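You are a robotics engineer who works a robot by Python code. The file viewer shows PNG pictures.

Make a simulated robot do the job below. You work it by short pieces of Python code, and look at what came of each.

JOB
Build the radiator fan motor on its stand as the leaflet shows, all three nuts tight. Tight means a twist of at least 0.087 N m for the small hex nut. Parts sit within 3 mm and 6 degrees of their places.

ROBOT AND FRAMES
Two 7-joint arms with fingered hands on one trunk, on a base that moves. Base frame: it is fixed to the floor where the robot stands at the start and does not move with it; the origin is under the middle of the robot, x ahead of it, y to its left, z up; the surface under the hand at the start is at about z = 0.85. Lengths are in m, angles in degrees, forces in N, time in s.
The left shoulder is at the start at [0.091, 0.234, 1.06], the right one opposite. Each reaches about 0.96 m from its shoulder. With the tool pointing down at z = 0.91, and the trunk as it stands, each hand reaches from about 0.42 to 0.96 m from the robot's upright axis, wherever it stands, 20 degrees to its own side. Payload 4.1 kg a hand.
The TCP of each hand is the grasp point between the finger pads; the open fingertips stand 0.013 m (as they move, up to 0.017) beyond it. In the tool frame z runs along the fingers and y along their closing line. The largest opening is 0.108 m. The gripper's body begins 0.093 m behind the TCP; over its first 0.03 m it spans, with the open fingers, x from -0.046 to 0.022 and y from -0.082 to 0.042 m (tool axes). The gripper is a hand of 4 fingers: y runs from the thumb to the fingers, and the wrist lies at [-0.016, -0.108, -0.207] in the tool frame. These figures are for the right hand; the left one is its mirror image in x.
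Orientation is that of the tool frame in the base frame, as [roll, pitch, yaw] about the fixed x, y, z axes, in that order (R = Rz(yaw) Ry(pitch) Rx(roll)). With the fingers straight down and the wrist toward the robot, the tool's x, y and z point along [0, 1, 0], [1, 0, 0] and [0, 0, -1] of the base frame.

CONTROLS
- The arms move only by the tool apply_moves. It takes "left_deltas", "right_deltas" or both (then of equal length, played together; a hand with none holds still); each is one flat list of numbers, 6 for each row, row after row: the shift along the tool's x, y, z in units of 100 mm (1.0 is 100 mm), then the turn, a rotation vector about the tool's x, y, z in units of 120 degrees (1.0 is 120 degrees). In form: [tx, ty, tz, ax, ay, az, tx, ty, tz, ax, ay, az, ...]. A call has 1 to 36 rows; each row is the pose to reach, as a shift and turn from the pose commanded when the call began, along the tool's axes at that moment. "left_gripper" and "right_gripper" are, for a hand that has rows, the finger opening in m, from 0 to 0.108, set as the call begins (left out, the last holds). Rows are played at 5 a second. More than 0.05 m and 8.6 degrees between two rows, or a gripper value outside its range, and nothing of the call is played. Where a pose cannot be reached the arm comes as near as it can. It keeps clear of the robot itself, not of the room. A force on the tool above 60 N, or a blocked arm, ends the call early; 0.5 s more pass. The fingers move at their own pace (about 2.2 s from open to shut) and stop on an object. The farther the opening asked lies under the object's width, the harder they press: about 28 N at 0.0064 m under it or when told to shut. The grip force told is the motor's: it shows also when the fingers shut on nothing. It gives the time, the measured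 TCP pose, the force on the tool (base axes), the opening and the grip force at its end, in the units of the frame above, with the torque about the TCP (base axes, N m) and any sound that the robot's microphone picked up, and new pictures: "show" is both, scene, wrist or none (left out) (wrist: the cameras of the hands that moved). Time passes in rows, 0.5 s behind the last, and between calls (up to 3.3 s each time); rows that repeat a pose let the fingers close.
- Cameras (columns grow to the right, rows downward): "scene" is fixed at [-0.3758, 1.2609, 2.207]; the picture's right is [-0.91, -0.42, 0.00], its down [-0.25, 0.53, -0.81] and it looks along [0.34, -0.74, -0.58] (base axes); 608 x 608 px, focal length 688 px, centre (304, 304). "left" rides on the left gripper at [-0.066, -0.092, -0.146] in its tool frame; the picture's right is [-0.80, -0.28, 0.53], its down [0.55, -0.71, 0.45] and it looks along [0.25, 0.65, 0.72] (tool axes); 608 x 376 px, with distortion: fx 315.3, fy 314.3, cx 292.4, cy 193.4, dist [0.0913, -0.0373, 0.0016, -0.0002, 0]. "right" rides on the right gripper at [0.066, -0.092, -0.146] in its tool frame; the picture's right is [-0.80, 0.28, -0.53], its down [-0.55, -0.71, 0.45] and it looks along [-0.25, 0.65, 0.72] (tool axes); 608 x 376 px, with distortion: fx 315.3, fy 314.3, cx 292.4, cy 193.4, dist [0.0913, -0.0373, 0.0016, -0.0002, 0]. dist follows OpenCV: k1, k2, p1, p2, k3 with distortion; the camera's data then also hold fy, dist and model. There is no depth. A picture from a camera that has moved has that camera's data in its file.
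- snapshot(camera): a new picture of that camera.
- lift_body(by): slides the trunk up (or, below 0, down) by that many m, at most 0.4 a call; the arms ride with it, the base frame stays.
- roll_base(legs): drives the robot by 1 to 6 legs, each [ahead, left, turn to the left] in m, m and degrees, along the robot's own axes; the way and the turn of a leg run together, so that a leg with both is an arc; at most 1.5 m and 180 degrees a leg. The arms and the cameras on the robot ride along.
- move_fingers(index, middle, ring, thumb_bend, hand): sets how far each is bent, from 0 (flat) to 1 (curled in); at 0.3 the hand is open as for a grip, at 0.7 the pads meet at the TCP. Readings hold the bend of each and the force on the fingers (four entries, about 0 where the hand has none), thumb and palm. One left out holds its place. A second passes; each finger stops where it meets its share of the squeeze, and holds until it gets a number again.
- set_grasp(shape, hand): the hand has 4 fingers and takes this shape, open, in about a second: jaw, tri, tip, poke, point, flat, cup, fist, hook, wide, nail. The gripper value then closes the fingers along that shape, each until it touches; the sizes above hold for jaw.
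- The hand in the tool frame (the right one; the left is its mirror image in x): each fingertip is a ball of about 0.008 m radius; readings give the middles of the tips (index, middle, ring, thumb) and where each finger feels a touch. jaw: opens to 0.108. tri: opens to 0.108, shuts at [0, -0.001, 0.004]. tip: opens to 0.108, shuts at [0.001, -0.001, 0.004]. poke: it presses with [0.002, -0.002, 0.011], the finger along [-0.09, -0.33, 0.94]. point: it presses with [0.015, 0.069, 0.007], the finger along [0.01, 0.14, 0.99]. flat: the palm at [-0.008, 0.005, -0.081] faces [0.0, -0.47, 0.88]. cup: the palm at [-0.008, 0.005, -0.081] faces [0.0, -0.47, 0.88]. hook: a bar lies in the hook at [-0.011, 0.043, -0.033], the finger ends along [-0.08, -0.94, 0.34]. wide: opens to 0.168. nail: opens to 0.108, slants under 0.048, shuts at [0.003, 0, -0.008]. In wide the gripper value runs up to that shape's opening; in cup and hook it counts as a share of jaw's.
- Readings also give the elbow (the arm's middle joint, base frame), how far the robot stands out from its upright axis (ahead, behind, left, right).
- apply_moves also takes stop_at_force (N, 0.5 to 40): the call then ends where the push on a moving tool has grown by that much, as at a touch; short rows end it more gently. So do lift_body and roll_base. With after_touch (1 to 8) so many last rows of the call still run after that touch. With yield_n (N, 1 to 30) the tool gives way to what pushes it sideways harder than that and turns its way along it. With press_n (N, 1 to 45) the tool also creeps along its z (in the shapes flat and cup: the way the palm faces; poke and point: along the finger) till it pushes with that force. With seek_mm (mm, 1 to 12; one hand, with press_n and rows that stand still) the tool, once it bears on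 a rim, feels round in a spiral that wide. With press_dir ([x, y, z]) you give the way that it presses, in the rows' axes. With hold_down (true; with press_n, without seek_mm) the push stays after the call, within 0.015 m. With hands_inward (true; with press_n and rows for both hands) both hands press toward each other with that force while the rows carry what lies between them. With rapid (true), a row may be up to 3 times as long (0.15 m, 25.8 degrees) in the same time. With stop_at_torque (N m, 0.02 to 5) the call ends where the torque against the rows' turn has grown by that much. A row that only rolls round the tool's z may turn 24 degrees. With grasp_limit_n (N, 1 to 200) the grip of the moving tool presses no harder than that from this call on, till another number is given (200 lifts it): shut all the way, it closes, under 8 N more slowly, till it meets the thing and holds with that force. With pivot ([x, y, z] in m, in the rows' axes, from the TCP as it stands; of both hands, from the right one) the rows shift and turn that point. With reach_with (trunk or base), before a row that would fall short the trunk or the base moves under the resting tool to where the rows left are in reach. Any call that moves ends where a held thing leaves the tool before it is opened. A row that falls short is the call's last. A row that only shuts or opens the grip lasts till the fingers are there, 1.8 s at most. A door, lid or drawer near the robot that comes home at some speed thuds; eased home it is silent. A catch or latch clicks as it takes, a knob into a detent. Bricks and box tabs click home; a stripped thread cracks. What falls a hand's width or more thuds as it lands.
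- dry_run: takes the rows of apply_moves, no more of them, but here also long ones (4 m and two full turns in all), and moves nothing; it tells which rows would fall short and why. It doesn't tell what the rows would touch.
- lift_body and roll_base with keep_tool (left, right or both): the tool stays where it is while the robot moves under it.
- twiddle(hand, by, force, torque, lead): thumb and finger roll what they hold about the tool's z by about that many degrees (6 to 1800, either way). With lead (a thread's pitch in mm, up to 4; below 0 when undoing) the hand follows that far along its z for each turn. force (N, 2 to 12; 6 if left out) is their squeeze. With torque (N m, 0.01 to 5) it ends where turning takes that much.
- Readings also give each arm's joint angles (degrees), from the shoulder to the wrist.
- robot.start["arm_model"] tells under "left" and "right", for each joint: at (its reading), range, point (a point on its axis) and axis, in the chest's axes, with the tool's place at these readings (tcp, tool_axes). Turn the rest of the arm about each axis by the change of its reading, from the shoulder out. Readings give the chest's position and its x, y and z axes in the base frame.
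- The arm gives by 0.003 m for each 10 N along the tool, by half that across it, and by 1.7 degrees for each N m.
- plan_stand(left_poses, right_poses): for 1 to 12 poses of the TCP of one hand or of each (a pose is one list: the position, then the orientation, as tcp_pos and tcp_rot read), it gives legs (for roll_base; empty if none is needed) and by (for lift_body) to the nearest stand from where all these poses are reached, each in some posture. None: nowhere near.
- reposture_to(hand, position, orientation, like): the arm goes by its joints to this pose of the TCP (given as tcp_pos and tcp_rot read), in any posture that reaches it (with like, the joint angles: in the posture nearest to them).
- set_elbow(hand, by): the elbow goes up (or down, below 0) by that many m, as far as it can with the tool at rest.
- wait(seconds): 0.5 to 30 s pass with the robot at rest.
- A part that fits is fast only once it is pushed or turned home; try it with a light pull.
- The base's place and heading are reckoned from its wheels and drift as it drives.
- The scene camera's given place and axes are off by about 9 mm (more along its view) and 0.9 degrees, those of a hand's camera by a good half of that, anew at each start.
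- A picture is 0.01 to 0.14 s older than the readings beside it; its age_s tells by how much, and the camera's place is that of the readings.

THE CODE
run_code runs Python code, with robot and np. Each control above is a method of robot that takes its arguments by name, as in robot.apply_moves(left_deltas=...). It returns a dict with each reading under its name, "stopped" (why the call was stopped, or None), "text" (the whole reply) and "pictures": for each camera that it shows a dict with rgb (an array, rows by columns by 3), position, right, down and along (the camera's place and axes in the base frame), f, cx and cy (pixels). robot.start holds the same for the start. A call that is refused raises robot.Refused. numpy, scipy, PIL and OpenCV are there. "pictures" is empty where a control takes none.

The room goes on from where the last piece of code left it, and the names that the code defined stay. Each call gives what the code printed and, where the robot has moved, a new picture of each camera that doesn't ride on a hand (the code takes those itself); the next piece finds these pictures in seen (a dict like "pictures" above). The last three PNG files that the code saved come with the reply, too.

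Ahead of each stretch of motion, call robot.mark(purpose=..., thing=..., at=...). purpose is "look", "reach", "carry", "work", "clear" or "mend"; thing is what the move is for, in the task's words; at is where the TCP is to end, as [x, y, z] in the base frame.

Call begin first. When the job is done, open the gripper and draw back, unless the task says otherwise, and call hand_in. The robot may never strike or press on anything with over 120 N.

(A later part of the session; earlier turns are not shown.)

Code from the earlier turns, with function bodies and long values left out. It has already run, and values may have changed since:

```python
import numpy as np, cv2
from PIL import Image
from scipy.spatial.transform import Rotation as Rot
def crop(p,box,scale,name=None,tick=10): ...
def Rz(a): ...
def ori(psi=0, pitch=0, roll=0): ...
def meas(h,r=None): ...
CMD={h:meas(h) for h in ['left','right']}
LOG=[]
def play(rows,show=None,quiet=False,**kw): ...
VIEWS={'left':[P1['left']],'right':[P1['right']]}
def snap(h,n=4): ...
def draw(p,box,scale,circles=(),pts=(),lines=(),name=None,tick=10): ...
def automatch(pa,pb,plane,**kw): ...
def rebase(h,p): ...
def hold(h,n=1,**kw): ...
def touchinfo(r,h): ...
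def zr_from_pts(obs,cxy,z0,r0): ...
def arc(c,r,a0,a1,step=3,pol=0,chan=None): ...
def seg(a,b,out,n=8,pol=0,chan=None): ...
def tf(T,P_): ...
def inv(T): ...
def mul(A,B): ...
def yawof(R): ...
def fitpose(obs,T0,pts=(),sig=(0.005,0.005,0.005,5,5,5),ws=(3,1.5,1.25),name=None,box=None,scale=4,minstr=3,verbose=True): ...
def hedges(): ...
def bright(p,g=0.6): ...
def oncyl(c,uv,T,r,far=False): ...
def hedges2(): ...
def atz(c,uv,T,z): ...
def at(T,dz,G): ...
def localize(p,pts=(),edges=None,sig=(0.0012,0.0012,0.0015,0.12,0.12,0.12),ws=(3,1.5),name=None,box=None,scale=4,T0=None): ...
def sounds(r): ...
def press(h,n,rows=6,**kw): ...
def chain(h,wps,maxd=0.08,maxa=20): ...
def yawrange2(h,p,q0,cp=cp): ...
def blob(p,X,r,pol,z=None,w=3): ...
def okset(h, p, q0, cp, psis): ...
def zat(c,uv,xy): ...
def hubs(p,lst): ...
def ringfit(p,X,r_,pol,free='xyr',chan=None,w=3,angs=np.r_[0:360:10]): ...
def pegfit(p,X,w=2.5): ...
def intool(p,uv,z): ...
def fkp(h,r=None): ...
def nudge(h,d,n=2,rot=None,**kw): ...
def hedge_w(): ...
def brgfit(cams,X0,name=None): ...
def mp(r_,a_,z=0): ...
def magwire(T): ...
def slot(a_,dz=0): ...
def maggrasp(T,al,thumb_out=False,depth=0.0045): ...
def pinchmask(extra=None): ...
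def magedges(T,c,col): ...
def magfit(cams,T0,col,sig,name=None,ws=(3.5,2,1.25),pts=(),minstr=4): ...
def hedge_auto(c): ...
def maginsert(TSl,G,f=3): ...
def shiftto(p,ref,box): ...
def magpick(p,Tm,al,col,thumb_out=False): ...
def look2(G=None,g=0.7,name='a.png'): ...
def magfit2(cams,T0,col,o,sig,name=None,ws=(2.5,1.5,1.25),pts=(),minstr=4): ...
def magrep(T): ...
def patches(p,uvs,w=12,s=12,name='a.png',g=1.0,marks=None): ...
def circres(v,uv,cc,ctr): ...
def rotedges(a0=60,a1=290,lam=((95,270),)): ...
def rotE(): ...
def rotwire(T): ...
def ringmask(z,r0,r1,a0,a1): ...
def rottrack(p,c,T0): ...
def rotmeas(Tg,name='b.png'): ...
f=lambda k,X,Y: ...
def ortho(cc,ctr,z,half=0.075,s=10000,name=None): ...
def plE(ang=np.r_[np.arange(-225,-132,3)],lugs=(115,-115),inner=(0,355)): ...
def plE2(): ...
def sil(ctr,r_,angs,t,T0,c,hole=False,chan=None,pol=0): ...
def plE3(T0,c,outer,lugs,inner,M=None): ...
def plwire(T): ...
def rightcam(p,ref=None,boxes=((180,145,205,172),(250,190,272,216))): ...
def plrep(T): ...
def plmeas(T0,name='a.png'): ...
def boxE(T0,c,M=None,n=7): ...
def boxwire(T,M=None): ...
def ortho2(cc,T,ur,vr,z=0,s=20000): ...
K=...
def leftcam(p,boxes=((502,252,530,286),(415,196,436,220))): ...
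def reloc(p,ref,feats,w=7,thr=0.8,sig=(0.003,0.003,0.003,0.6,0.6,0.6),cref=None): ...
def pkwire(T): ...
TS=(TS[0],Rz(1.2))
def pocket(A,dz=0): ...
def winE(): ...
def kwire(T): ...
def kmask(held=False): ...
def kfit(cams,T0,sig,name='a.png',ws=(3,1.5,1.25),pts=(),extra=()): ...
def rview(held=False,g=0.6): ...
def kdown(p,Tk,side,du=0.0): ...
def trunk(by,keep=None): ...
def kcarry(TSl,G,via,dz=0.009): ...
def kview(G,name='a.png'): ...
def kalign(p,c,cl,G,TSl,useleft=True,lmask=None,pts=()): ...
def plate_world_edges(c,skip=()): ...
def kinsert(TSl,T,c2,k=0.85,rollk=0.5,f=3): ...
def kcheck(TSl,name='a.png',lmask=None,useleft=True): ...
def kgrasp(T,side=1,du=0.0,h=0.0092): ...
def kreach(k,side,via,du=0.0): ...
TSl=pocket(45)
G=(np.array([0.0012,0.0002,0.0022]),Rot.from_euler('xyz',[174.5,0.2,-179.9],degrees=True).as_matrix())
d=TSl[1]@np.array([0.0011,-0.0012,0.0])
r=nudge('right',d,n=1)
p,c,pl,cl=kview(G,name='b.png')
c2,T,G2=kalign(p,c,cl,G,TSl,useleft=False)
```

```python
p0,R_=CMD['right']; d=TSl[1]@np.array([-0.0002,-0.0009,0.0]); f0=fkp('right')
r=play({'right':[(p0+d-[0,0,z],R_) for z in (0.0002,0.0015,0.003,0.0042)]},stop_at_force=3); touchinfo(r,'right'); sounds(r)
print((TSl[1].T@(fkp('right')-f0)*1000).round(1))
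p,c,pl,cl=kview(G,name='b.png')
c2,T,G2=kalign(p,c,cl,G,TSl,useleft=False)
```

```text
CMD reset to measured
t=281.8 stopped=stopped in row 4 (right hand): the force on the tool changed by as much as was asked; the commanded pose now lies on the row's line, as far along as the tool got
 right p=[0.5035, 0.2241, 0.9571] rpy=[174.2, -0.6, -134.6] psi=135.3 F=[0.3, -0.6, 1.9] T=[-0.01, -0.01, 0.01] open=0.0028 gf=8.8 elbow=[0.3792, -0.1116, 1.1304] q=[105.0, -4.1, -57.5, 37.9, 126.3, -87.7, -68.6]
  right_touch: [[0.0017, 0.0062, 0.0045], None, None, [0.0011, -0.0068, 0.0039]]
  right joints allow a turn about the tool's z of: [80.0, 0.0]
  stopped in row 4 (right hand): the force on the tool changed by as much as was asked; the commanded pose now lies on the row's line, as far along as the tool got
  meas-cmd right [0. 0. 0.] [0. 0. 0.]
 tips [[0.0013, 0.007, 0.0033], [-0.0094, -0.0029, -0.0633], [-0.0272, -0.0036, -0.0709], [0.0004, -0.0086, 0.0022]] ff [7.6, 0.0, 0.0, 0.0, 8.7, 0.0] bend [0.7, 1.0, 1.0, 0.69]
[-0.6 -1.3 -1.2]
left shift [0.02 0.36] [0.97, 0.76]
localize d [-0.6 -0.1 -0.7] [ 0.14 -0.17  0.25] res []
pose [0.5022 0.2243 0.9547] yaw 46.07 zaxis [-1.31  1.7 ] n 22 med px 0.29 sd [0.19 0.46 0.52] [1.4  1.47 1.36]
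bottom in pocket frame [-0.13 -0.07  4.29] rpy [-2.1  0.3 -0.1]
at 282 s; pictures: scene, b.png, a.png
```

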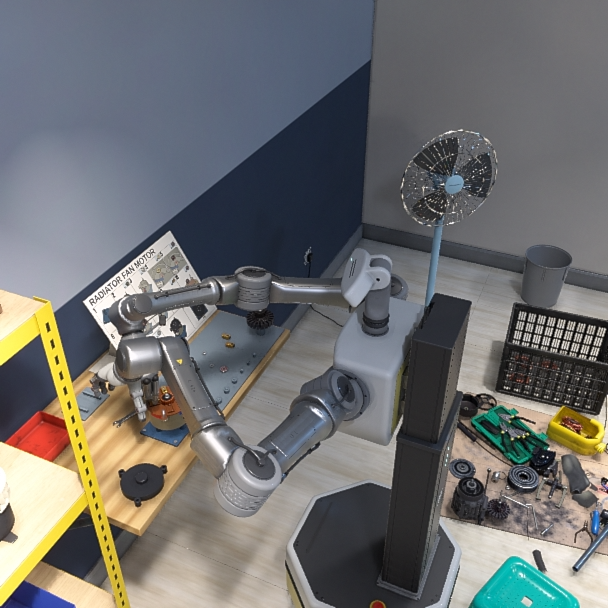

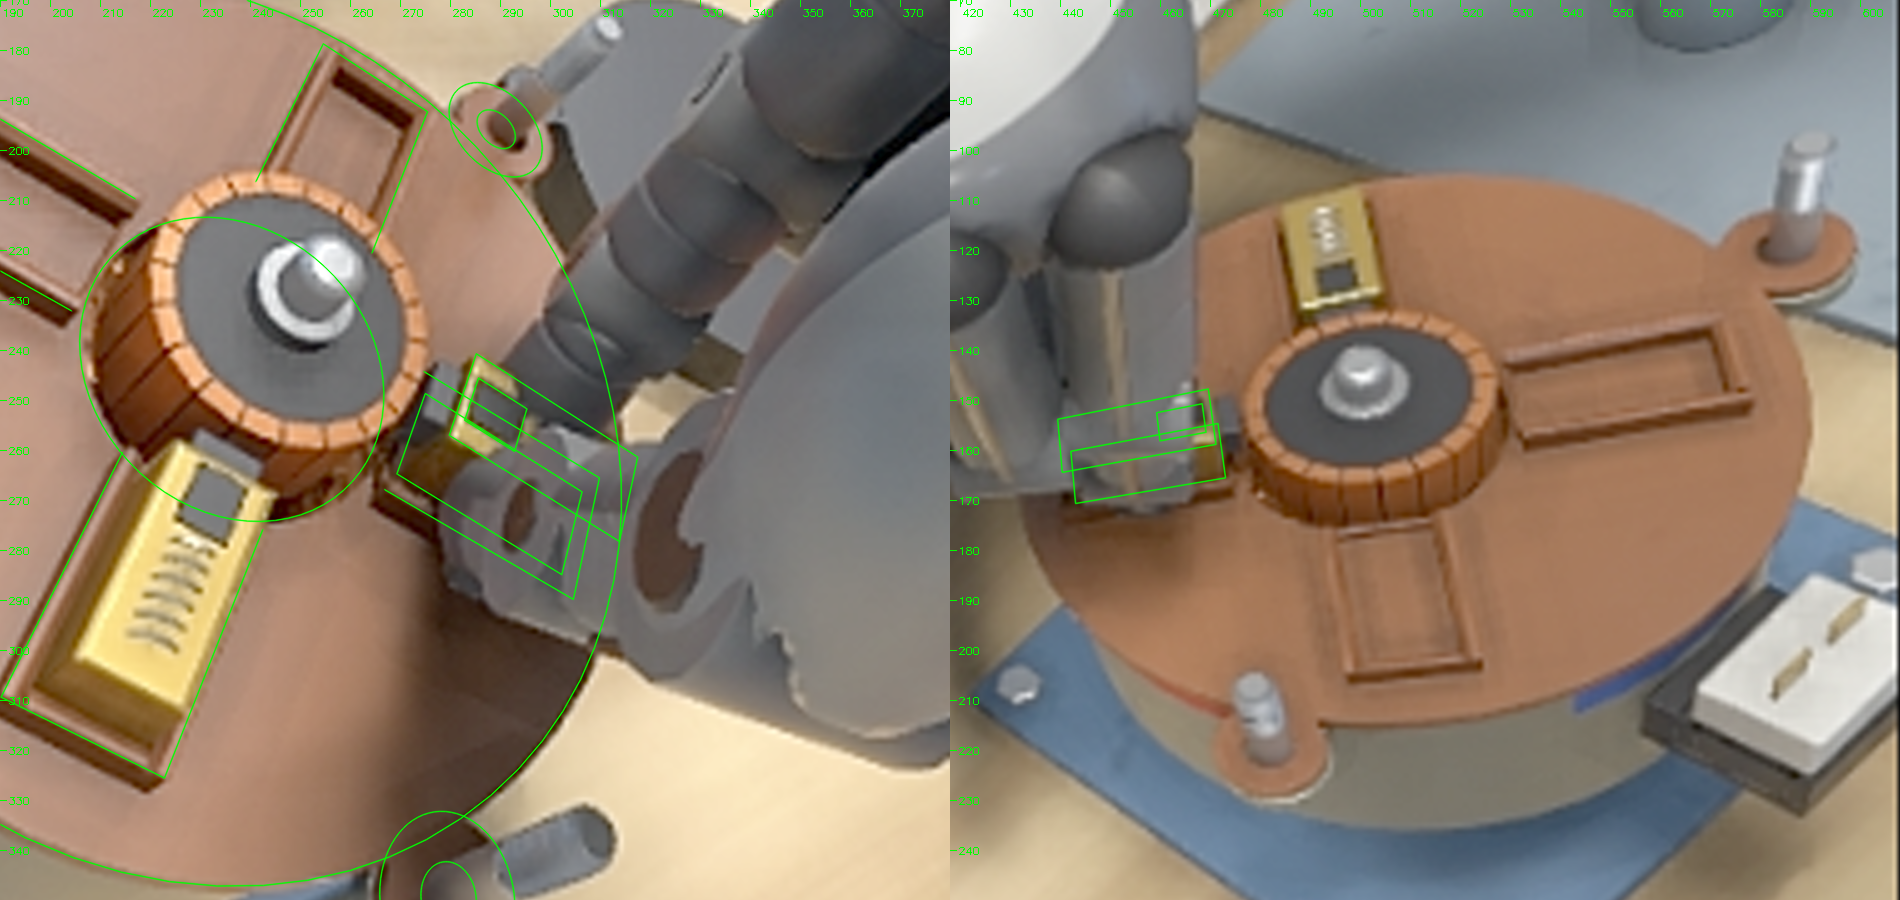

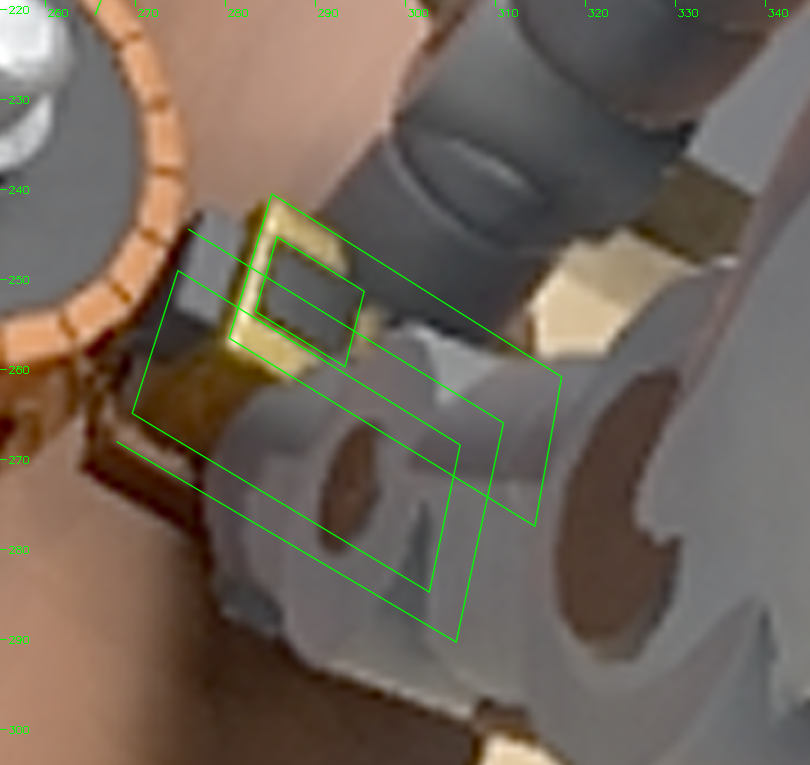

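```python
for r_ in LOG[-18:]:
    print(r_['time'] if 'time' in r_ else r_['text'][:12],r_['right_tcp_pos'],r_['right_force'],r_['right_opening'],r_['right_fingertips'][0],r_['right_fingertips'][3],r_.get('right_touch'),r_['right_finger forces'])
V=VIEWS['right'][-4:]; VL=VIEWS['left'][-4:]
Image.fromarray(np.hstack([crop(bright(v,0.55),(255,215,325,295),7) for v in V])).save('a.png')
Image.fromarray(np.hstack([crop(bright(v,0.6),(425,120,495,200),7) for v in VL])).save('b.png')
```

```text
time_s: 246. [0.5245, -0.0008, 1.0274] [0.0, -0.2, -0.3] 0.0468 [0.0092, 0.0296, 0.004] [-0.0039, -0.0312, 0.0025] None [0.0, 0.0, 0.1, 0.1, 0.1, 0.1]
time_s: 247. [0.5244, -0.0003, 1.0274] [1.3, -0.1, 0.1] 0.0468 [0.0092, 0.0296, 0.004] [-0.0039, -0.0312, 0.0025] None [0.0, 0.1, 0.0, 0.0, 0.1, 0.1]
time_s: 251. [0.5389, -0.1458, 0.9009] [0.1, -0.9, 0.5] 0.0226 [0.0016, 0.0176, 0.0038] [-0.0012, -0.0189, 0.0033] None [0.1, 0.0, 0.1, 0.0, 0.1, 0.0]
time_s: 253. [0.5403, -0.1446, 0.8706] [0.8, 1.1, 0.4] 0.0227 [0.0016, 0.0176, 0.0038] [-0.0012, -0.0189, 0.0033] None [0.0, 0.1, 0.0, 0.0, 0.2, 0.0]
time_s: 254. [0.5403, -0.1452, 0.869] [1.1, -1.9, 4.0] 0.0041 [0.0017, 0.0121, 0.0047] [-0.0002, -0.0133, 0.0038] [[0.0015, 0.006, 0.0049], None, None, [0.0024, -0.0135, 0.0111]] [1.8, 0.1, 0.0, 0.0, 5.9, 0.0]
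time_s: 256. [0.5411, -0.1443, 0.8806] [-0.8, -0.3, -0.3] 0.0076 [0.001, 0.011, 0.0037] [0.0002, -0.0122, 0.0023] [[0.0015, 0.0062, 0.0042], None, None, [0.0009, -0.0063, 0.0029]] [8.1, 0.0, 0.0, 0.0, 8.1, 0.0]
time_s: 263. [0.5069, 0.1763, 0.9602] [0.5, 0.3, -0.2] 0.009 [0.001, 0.011, 0.0037] [0.0002, -0.0125, 0.0032] [[0.001, 0.0063, 0.0041], None, None, [0.0011, -0.0055, 0.0033]] [7.9, 0.1, 0.1, 0.0, 7.8, 0.0]
time_s: 265. [0.5036, 0.1765, 0.9552] [-0.8, -0.5, 1.2] 0.0074 [0.0011, 0.0086, 0.0026] [0.0013, -0.011, 0.0032] [[0.0003, 0.0061, 0.0035], None, None, [0.001, -0.0065, 0.0031]] [7.4, 0.0, 0.1, 0.0, 7.7, 0.0]
time_s: 266. [0.5037, 0.1767, 0.9553] [0.4, -0.5, 1.4] 0.0206 [0.0008, 0.014, 0.0032] [0.0006, -0.0172, 0.0027] [None, None, None, [0.0032, -0.0214, 0.0126]] [0.1, 0.0, 0.0, 0.0, 1.3, 0.1]
time_s: 269. [0.4408, -0.093, 0.9023] [1.3, -0.3, -0.8] 0.0252 [0.0012, 0.0188, 0.0036] [-0.0004, -0.0185, 0.0028] None [0.1, 0.0, 0.1, 0.0, 0.0, 0.1]
time_s: 271. [0.4413, -0.0917, 0.8697] [0.2, -0.9, 1.0] 0.0252 [0.0012, 0.0188, 0.0036] [-0.0004, -0.0185, 0.0028] [None, None, None, [0.0028, -0.0232, 0.0128]] [0.0, 0.0, 0.0, 0.1, 1.6, 0.0]
time_s: 272. [0.441, -0.0912, 0.8702] [1.0, -2.6, 7.1] 0.0076 [0.0009, 0.0135, 0.0047] [0.0002, -0.0147, 0.0039] [None, None, None, [0.0042, -0.0191, 0.0129]] [0.2, 0.1, 0.0, 0.0, 6.7, 0.0]
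time_s: 273. [0.4403, -0.0899, 0.8803] [-0.4, -0.5, -0.3] 0.0037 [0.0017, 0.0105, 0.0047] [-0.0006, -0.0118, 0.0034] [[0.0012, 0.0059, 0.0054], None, None, [0.0014, -0.0056, 0.0032]] [9.6, 0.0, 0.0, 0.0, 9.6, 0.0]
time_s: 277. [0.5066, 0.2272, 0.9602] [-1.4, -0.2, -0.6] 0.0031 [0.0017, 0.0105, 0.0047] [-0.0006, -0.0118, 0.0034] [[0.0017, 0.0058, 0.0054], None, None, [0.0011, -0.0068, 0.0034]] [9.7, 0.1, 0.0, 0.1, 9.7, 0.1]
time_s: 278. [0.5028, 0.2232, 0.962] [0.4, 0.6, 0.0] 0.0025 [0.002, 0.0106, 0.0048] [0.0002, -0.0125, 0.0041] [[0.0017, 0.0055, 0.0043], None, None, [0.0011, -0.0066, 0.004]] [9.4, 0.0, 0.0, 0.0, 9.4, 0.1]
time_s: 279. [0.5007, 0.2242, 0.9585] [0.1, -0.5, 0.7] 0.0028 [0.0012, 0.0085, 0.0044] [0.0008, -0.0114, 0.0028] [[0.001, 0.0049, 0.0037], None, None, [0.0017, -0.0076, 0.0052]] [9.1, 0.0, 0.0, 0.0, 10.3, 0.0]
time_s: 280. [0.5036, 0.2264, 0.959] [-0.3, 0.0, 1.1] 0.0029 [0.0012, 0.0085, 0.0044] [0.0008, -0.0114, 0.0028] [[0.0015, 0.0045, 0.0034], None, None, [0.0012, -0.0072, 0.0056]] [9.2, 0.0, 0.1, 0.1, 11.1, 0.1]
time_s: 281. [0.5035, 0.2241, 0.9571] [0.3, -0.6, 1.9] 0.0028 [0.0013, 0.007, 0.0033] [0.0004, -0.0086, 0.0022] [[0.0017, 0.0062, 0.0045], None, None, [0.0011, -0.0068, 0.0039]] [7.6, 0.0, 0.0, 0.0, 8.7, 0.0]
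at 282 s; pictures: a.png, b.png
```

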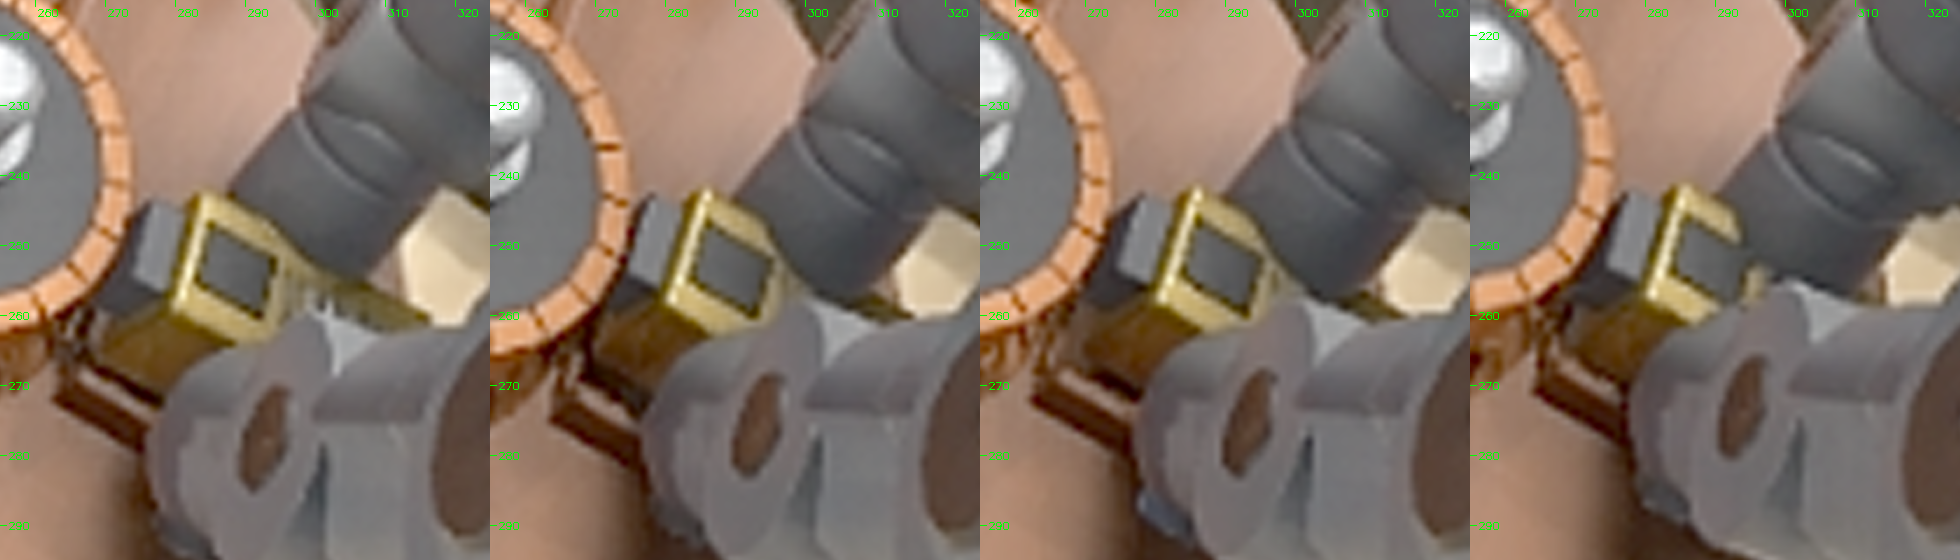

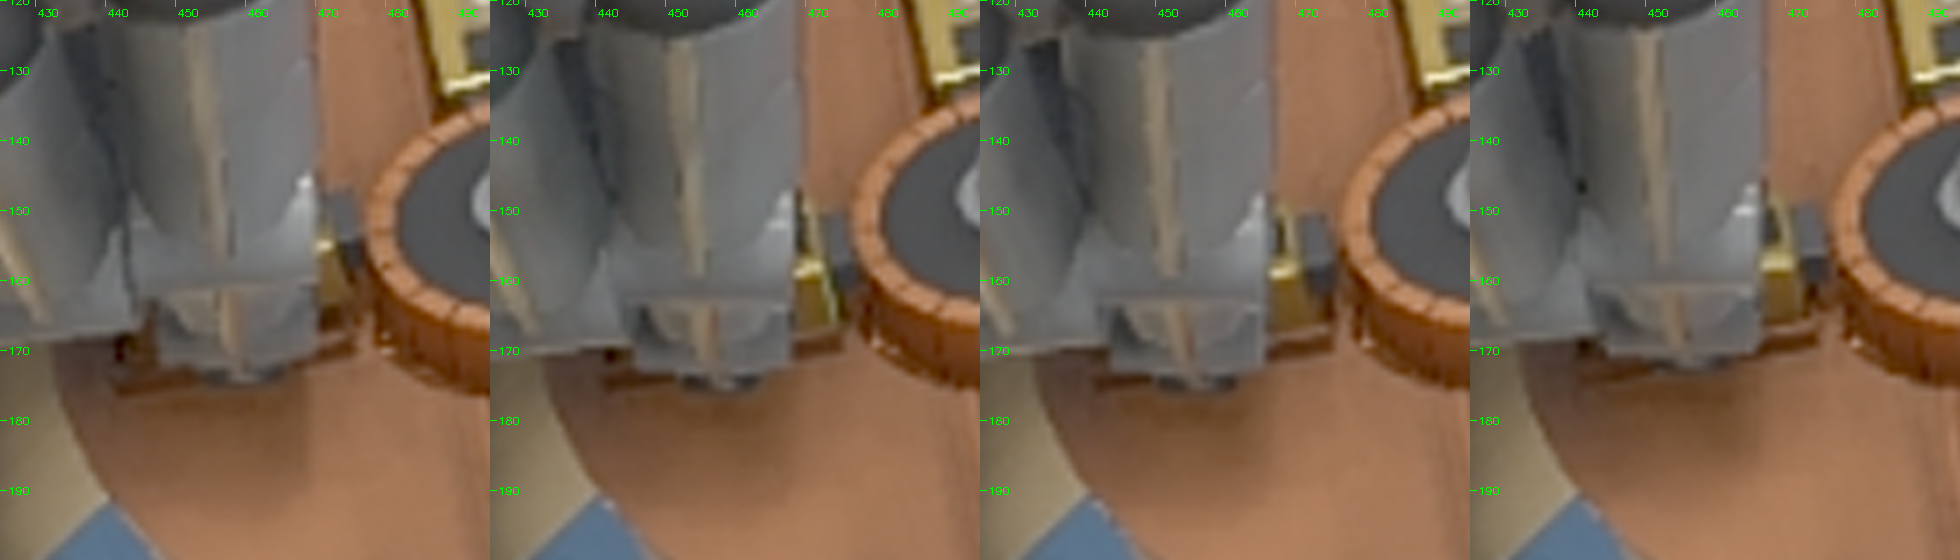

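```python
p0,R_=CMD['right']; d=TSl[1]@np.array([0.0008,0.0002,0.0]); f0=fkp('right')
r=play({'right':[(p0+d-[0,0,z],R_) for z in (0.0,0.001,0.002)]},stop_at_force=2.5); touchinfo(r,'right'); sounds(r)
print((TSl[1].T@(fkp('right')-f0)*1000).round(1))
p,c,pl,cl=kview(G,name='b.png')
c2,T,G2=kalign(p,c,cl,G,TSl,useleft=False)
```

```text
CMD reset to measured
t=282.7 stopped=stopped in row 2 (right hand): the force on the tool changed by as much as was asked; the commanded pose now lies on the row's line, as far along as the tool got
 right p=[0.5038, 0.2255, 0.9568] rpy=[174.2, -0.6, -134.5] psi=135.4 F=[-0.5, 0.3, 0.0] T=[-0.04, -0.04, 0.01] open=0.0032 gf=9.0 elbow=[0.379, -0.112, 1.1303] q=[105.1, -4.7, -57.1, 36.8, 125.8, -88.1, -69.0]
  right_touch: [[0.0011, 0.0057, 0.0045], None, None, [0.0015, -0.0053, 0.0042]]
  right joints allow a turn about the tool's z of: [80.0, 0.0]
  stopped in row 2 (right hand): the force on the tool changed by as much as was asked; the commanded pose now lies on the row's line, as far along as the tool got
  meas-cmd right [0. 0. 0.] [0. 0. 0.]
 tips [[0.0013, 0.007, 0.0033], [-0.0094, -0.0029, -0.0633], [-0.0272, -0.0036, -0.0709], [0.0004, -0.0086, 0.0022]] ff [8.0, 0.0, 0.0, 0.0, 8.8, 0.0] bend [0.7, 1.0, 1.0, 0.69]
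[ 1.3 -0.5 -0.2]
left shift [-0.    0.27] [0.97, 0.76]
localize d [ 0.5  0.1 -0.4] [ 0.17 -0.2   0.23] res []
pose [0.5028 0.2249 0.9545] yaw 44.32 zaxis [-1.11  3.49] n 21 med px 0.32 sd [0.2  0.47 0.53] [1.53 1.5  1.58]
bottom in pocket frame [ 0.38 -0.25  4.05] rpy [-3.3  1.6 -1.9]
at 283 s; pictures: scene, b.png, a.png
```

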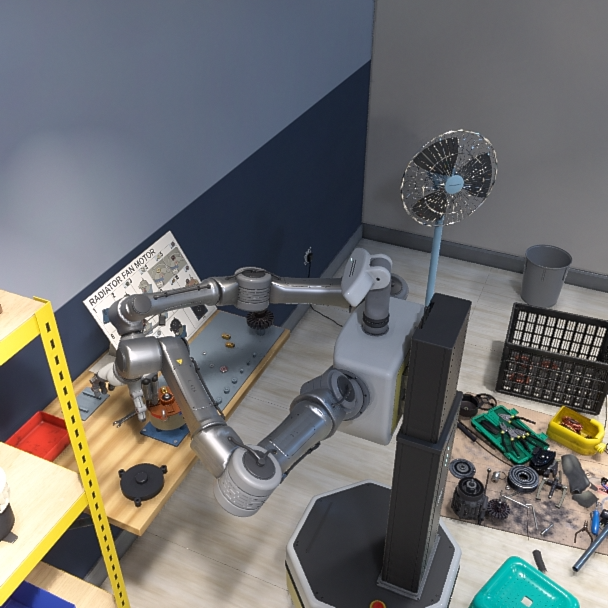

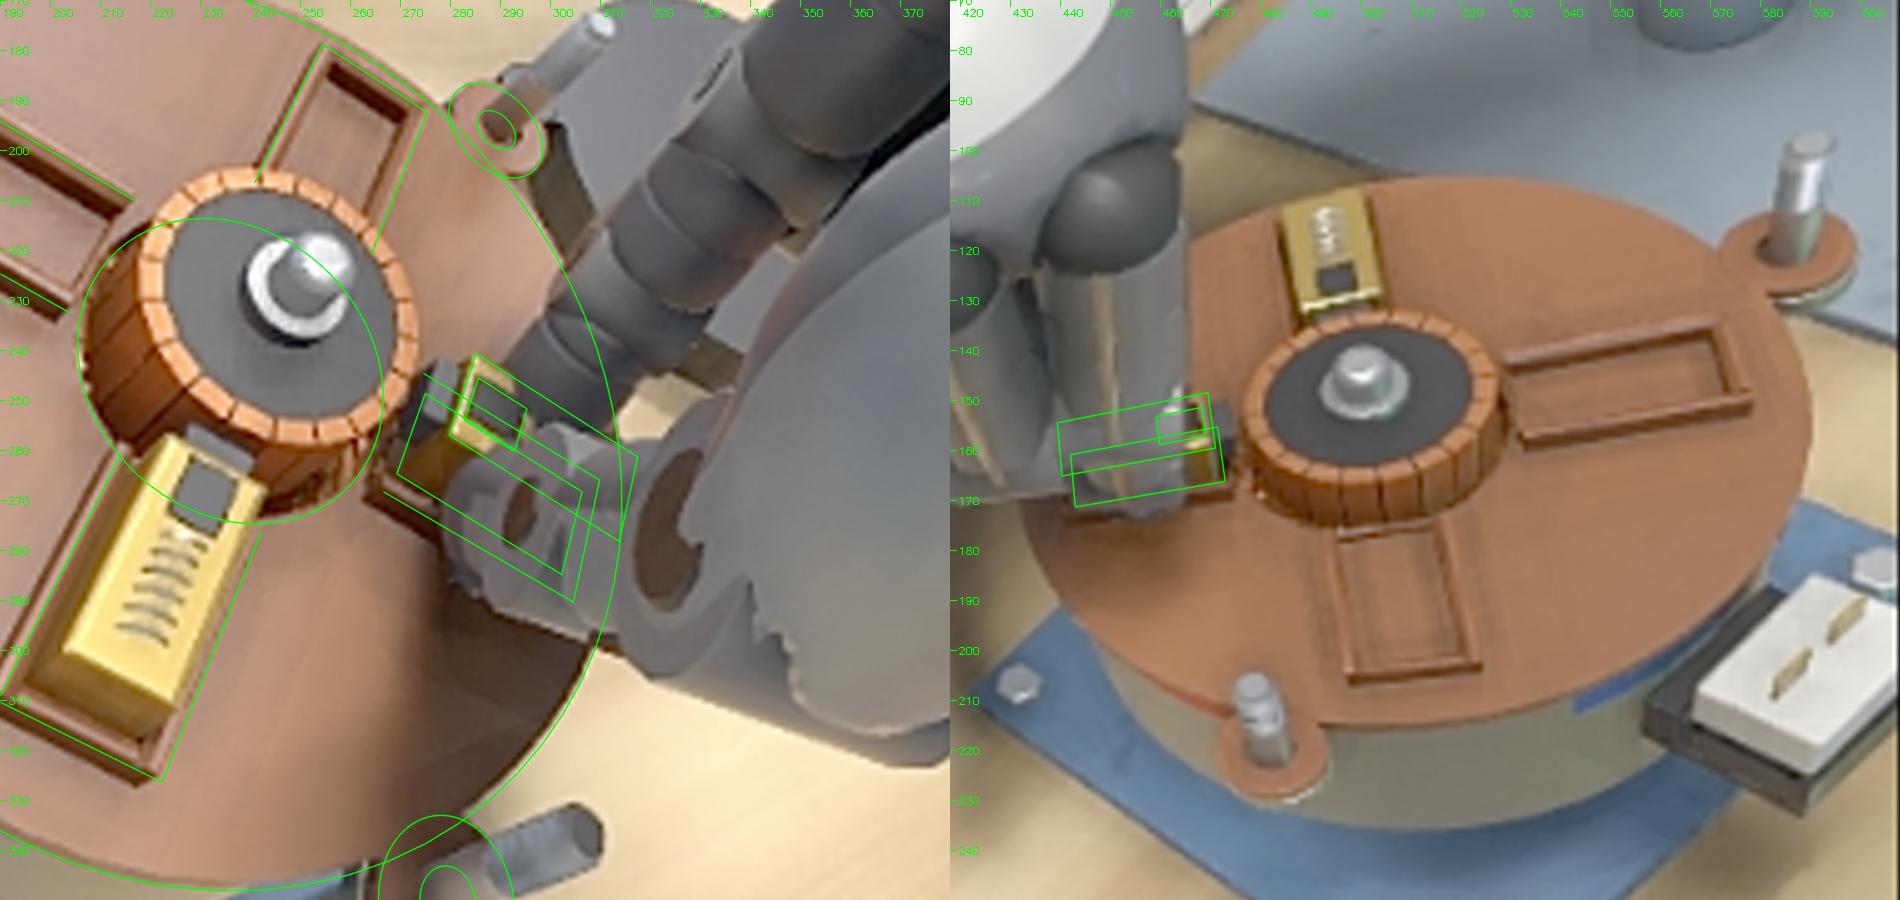

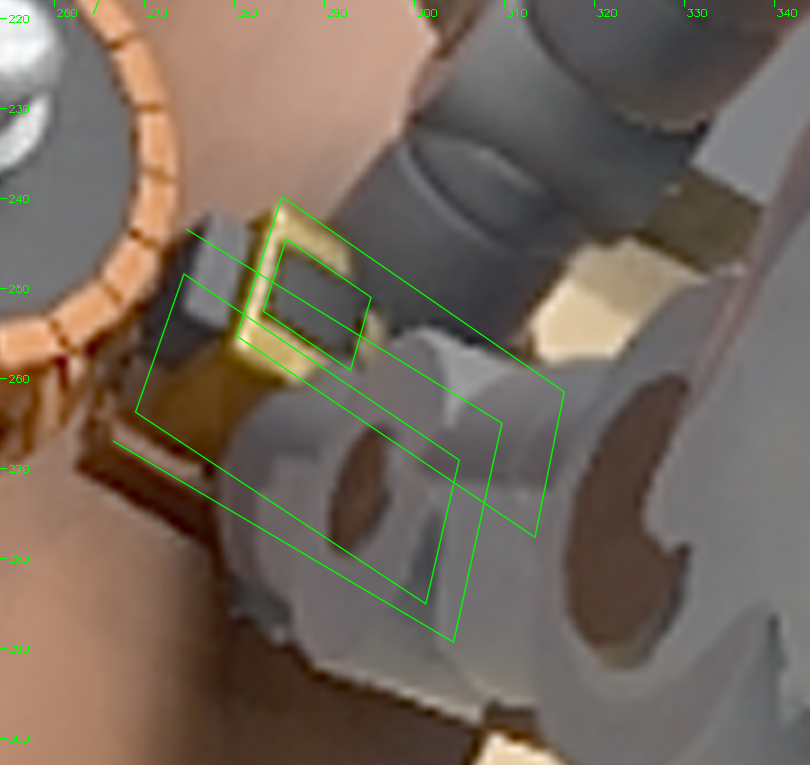

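```python
p0,R_=CMD['right']; d=TSl[1]@np.array([-0.0002,0.0002,0.0]); f0=fkp('right')
r=play({'right':[(p0+d-[0,0,z],R_) for z in (0.001,0.002,0.003)]},stop_at_force=3.5); touchinfo(r,'right'); sounds(r)
print((TSl[1].T@(fkp('right')-f0)*1000).round(1))
p,c,pl,cl=kview(G,name='b.png')
c2,T,G2=kalign(p,c,cl,G,TSl,useleft=False)
```

```text
CMD reset to measured
t=283.9 stopped=stopped in row 3 (right hand): the force on the tool changed by as much as was asked; the commanded pose now lies on the row's line, as far along as the tool got
 right p=[0.5034, 0.2253, 0.9568] rpy=[174.2, -0.6, -134.6] psi=135.3 F=[0.0, 0.1, 2.3] T=[0.03, 0.0, -0.02] open=0.0033 gf=9.0 elbow=[0.3801, -0.1161, 1.1263] q=[104.7, -4.4, -57.2, 37.6, 125.7, -87.7, -68.7]
  right_touch: [[0.001, 0.0059, 0.0044], None, None, [0.0012, -0.0064, 0.0044]]
  right joints allow a turn about the tool's z of: [80.0, 0.0]
  stopped in row 3 (right hand): the force on the tool changed by as much as was asked; the commanded pose now lies on the row's line, as far along as the tool got
  meas-cmd right [0. 0. 0.] [0. 0. 0.]
 tips [[0.0019, 0.0079, 0.0037], [-0.0094, -0.0029, -0.0633], [-0.0272, -0.0036, -0.0709], [0.0004, -0.0086, 0.0022]] ff [8.2, 0.0, 0.1, 0.0, 10.4, 0.0] bend [0.7, 1.0, 1.0, 0.69]
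[-0.2  0.3  1.7]
left shift [-0.06  0.31] [0.98, 0.76]
localize d [ 0.7 -0.2 -0.4] [ 0.17 -0.2   0.25] res []
pose [0.5026 0.2241 0.9543] yaw 44.58 zaxis [-0.8  2.8] n 20 med px 0.26 sd [0.2  0.47 0.53] [1.54 1.49 1.55]
bottom in pocket frame [-0.26 -0.53  3.89] rpy [-2.6  1.4 -1.6]
at 284 s; pictures: scene, b.png, a.png
```

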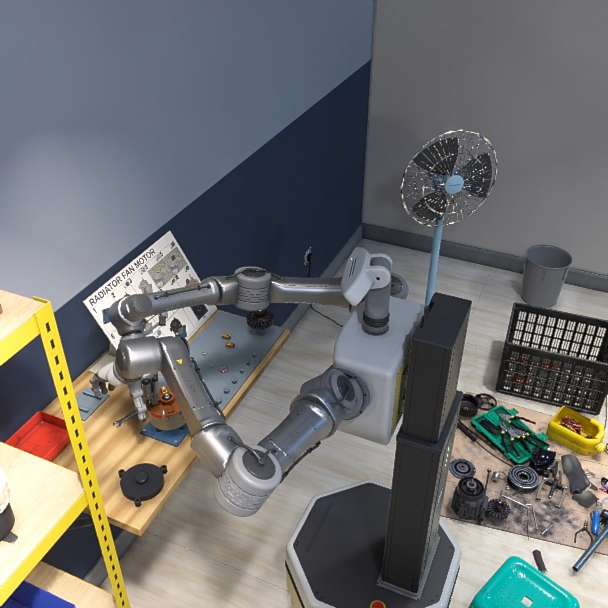

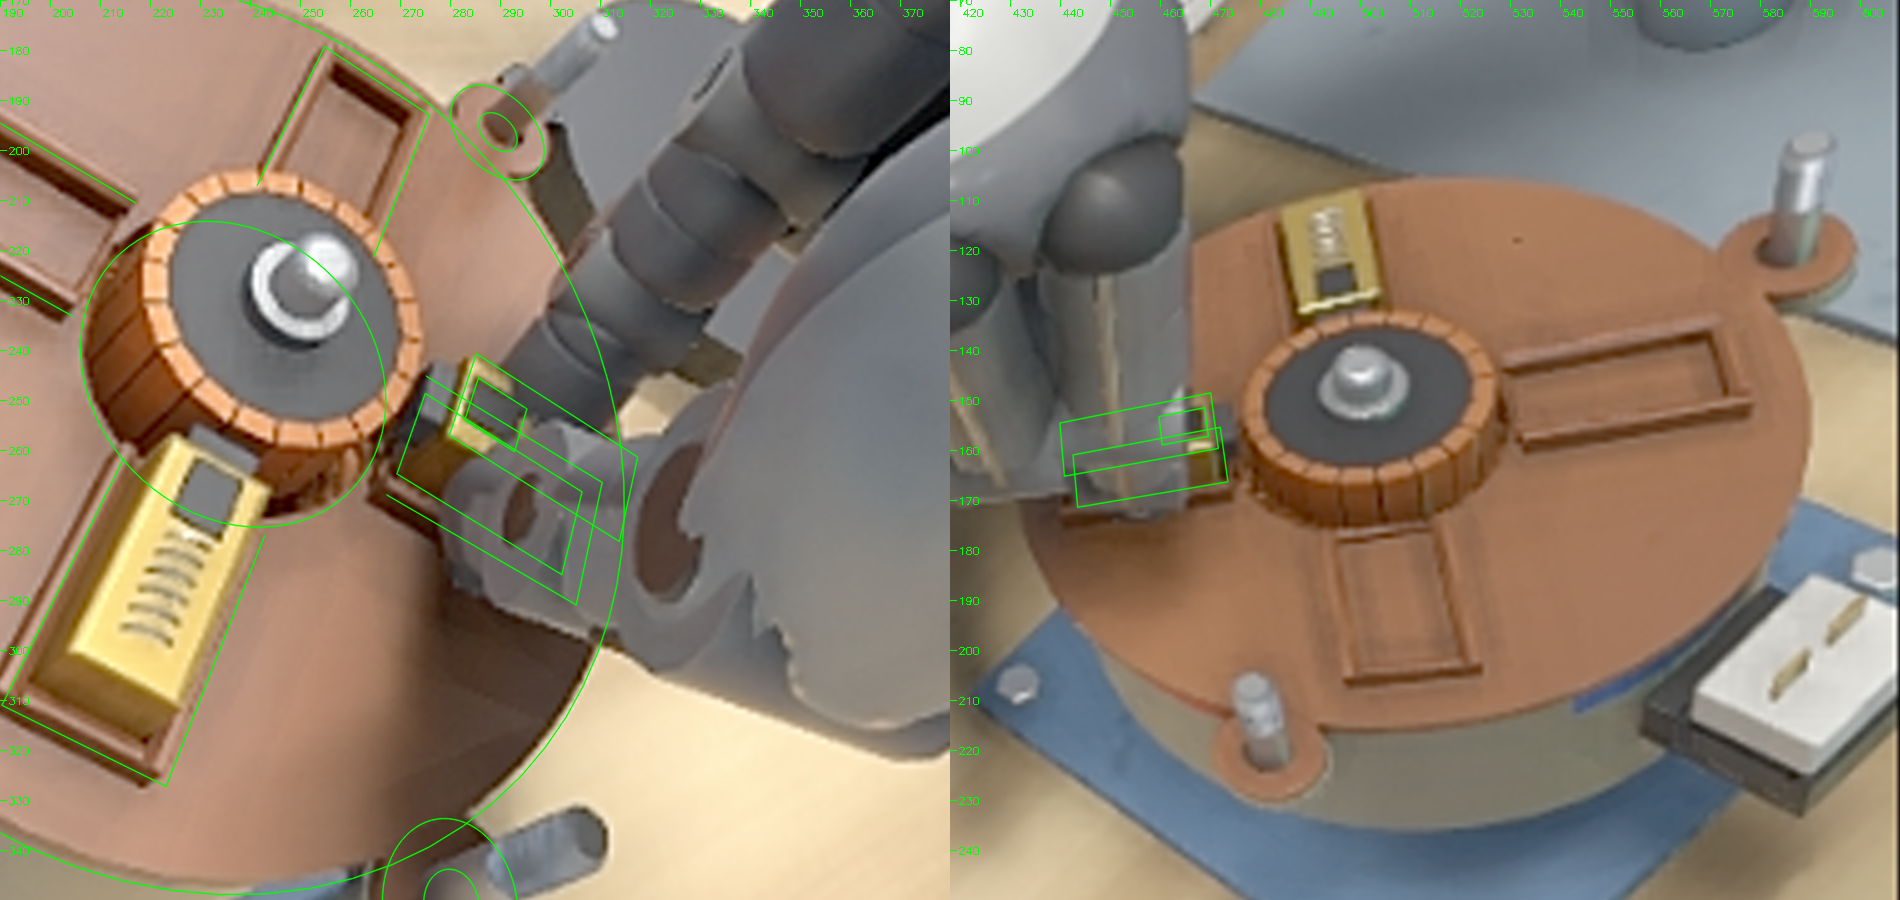

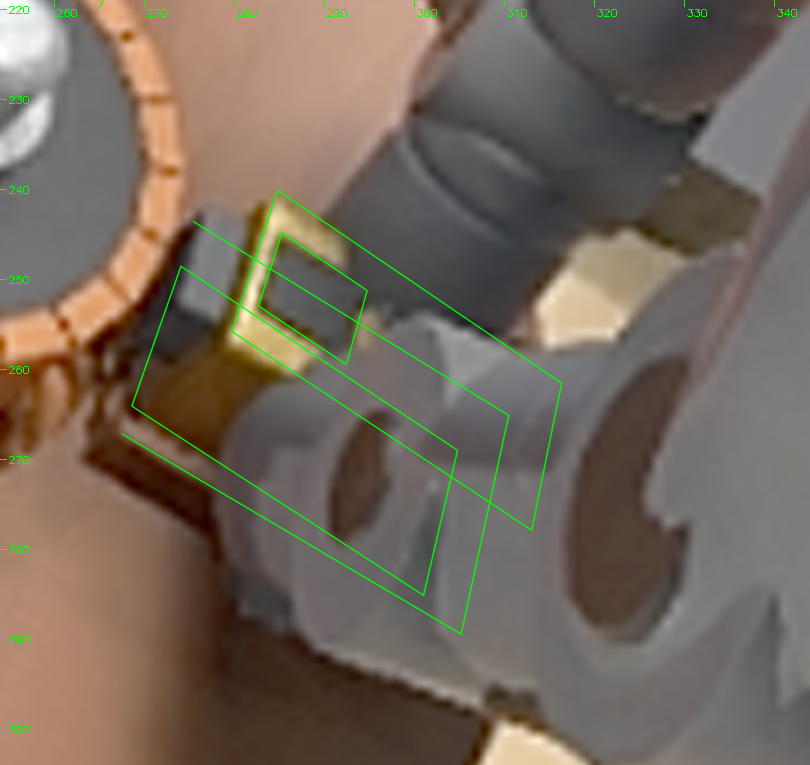

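```python
robot.mark(purpose='clear',thing='carbon brush',at=(CMD['right'][0]+[0,0,0.012]).tolist())
p0,R_=CMD['right']
r=play({'right':[(p0,R_),(p0+[0,0,0.0003],R_),(p0+[0,0,0.001],R_)]},right_gripper=0.019); touchinfo(r,'right'); sounds(r)
p,c=rview(False); pl=snap('left'); cl=bright(leftcam(pl),0.6)
pb=bright(p,0.6); c2=localize(pb,edges=plate_world_edges(c),sig=(0.0015,0.0015,0.001,0.15,0.15,0.5),ws=(3,1.5,1.25)); c2['emask']=c['emask']
Image.fromarray(np.hstack([draw(c2,(250,220,335,305),10,lines=kwire(TSl)+pkwire(TS)),draw(cl,(420,115,505,200),10,lines=kwire(TSl))])).save('a.png')
```

```text
t=286.5 stopped=None
 right p=[0.5016, 0.224, 0.9577] rpy=[174.4, -0.4, -134.6] psi=135.4 F=[0.7, 0.9, -0.1] T=[0.0, -0.02, -0.02] open=0.0227 gf=0.0 elbow=[0.3854, -0.12, 1.1351] q=[105.9, -3.0, -60.9, 39.5, 129.7, -85.9, -68.7]
  right joints allow a turn about the tool's z of: [70.0, 0.0]
  meas-cmd right [-1.8 -1.3 -0.1] [ 0.   -0.28  0.  ]
 tips [[0.0, 0.0165, 0.0043], [-0.0096, -0.0034, -0.052], [-0.0264, -0.0077, -0.0601], [-0.0013, -0.0189, 0.0026]] ff [0.0, 0.1, 0.0, 0.0, 0.1, 0.0] bend [0.63, 0.93, 0.95, 0.62]
left shift [-0.02  0.43] [0.97, 0.75]
localize d [-1.  -0.3 -1.1] [ 0.04 -0.16  0.82] res []
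at 287 s; pictures: scene, a.png
```

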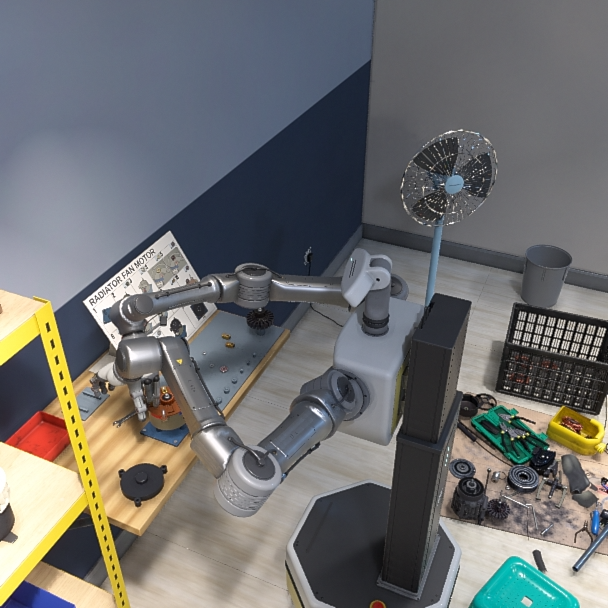

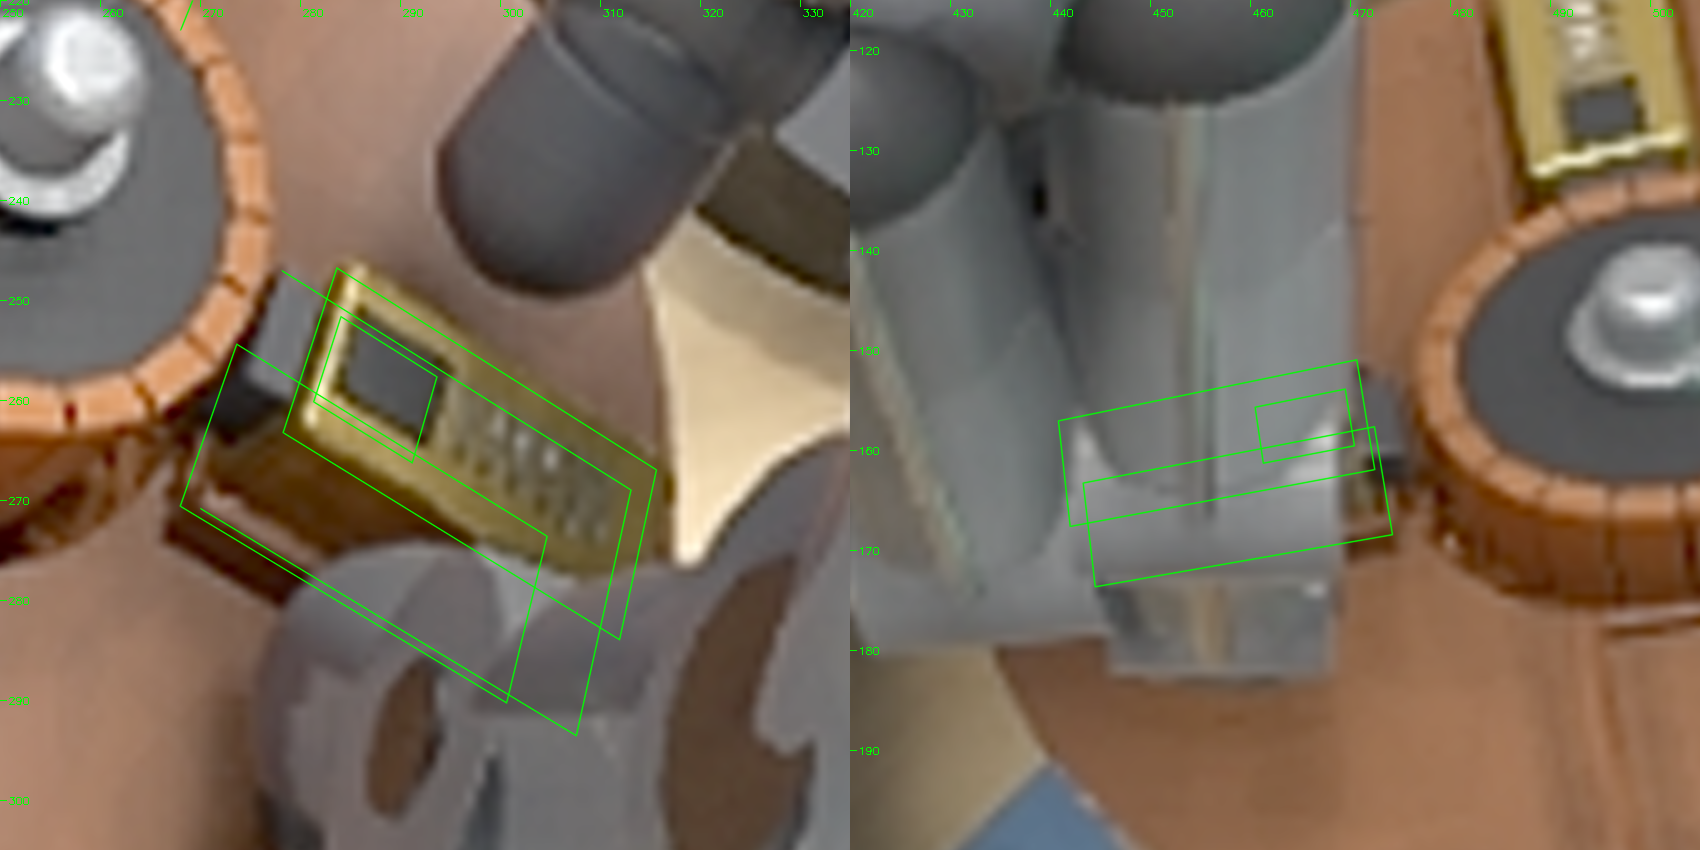

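```python
for i,v in enumerate(VIEWS['left'][-12:]): print(i-12,v['reading']['text'][:16],v['reading']['right_tcp_pos'],v['reading']['right_tcp_rot'])
vs=[v for v in VIEWS['left'][-12:] if abs(v['reading']['right_tcp_pos'][1]-0.1765)<0.004]
v=vs[0]; cv=bright(leftcam(v),0.6); Tt=meas('right',v['reading'])
L=[]
for x in (-0.02,):
    for z in (0,-0.01,-0.02,-0.03,-0.04): L.append(tf(Tt,np.array([(x,y,z) for y in np.arange(-0.04,0.061,0.01)])))
    for y in (-0.04,-0.02,0,0.02,0.04,0.06): L.append(tf(Tt,np.array([(x,y,z) for z in (0,-0.04)])))
Image.fromarray(np.hstack([draw(cv,(400,20,570,190),5,lines=L),crop(cv,(400,20,570,190),5)])).save('a.png')
Gt=(np.array([0.0014,0.0001,0.0021]),Rot.from_euler('xyz',[176.0,0,180],degrees=True).as_matrix())
P2,R2=kgrasp(K[2],1); Pp,Rp=at(pocket(-135),0.003,Gt); P3,R3_=kgrasp(K[3],-1)
G3=(Gt[0],Gt[1]@Rz(180)); Pq,Rq=at(pocket(135),0.003,G3); print(yawof(Rp)-90,yawof(Rq)-90)
up=lambda P,z=1.0:np.r_[P[:2],z]
print(chain('right',[(up(CMD['right'][0]),CMD['right'][1]),(up(P2,0.95),R2),(P2,R2)]))
print(chain('right',[(up(CMD['right'][0]),CMD['right'][1]),(up(P2,0.95),R2),(P2,R2),(up(P2,0.95),R2),(np.array([0.52,0.0,1.0]),ori(25,3)),(up(Pp),Rp),(Pp,Rp)]))
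```

```text
-12 time_s: 263.5
le [0.5069, 0.1763, 0.9602] [177.1, 1.2, 136.6]
-11 time_s: 265.4
le [0.5036, 0.1765, 0.9552] [174.6, -0.5, 136.5]
-10 time_s: 266.7
le [0.5037, 0.1767, 0.9553] [174.6, -0.5, 136.5]
-9 time_s: 269.8
le [0.4408, -0.093, 0.9023] [177.8, -0.3, -157.8]
-8 time_s: 277.6
le [0.5066, 0.2272, 0.9602] [174.8, -0.8, -133.1]
-7 time_s: 278.3
le [0.5028, 0.2232, 0.962] [175.0, -0.8, -133.5]
-6 time_s: 279.6
le [0.5007, 0.2242, 0.9585] [174.2, -0.6, -134.6]
-5 time_s: 280.3
le [0.5036, 0.2264, 0.959] [174.2, -0.6, -134.6]
-4 time_s: 281.8
le [0.5035, 0.2241, 0.9571] [174.2, -0.6, -134.6]
-3 time_s: 282.7
le [0.5038, 0.2255, 0.9568] [174.2, -0.6, -134.5]
-2 time_s: 283.9
le [0.5034, 0.2253, 0.9568] [174.2, -0.6, -134.6]
-1 time_s: 286.5
le [0.5016, 0.224, 0.9577] [174.4, -0.4, -134.6]
left shift [0.17 0.2 ] [0.97, 0.98]
-43.79999999999999 46.19999999999999
every row is in reach
every row is in reach
at 287 s; pictures: scene, a.png
```

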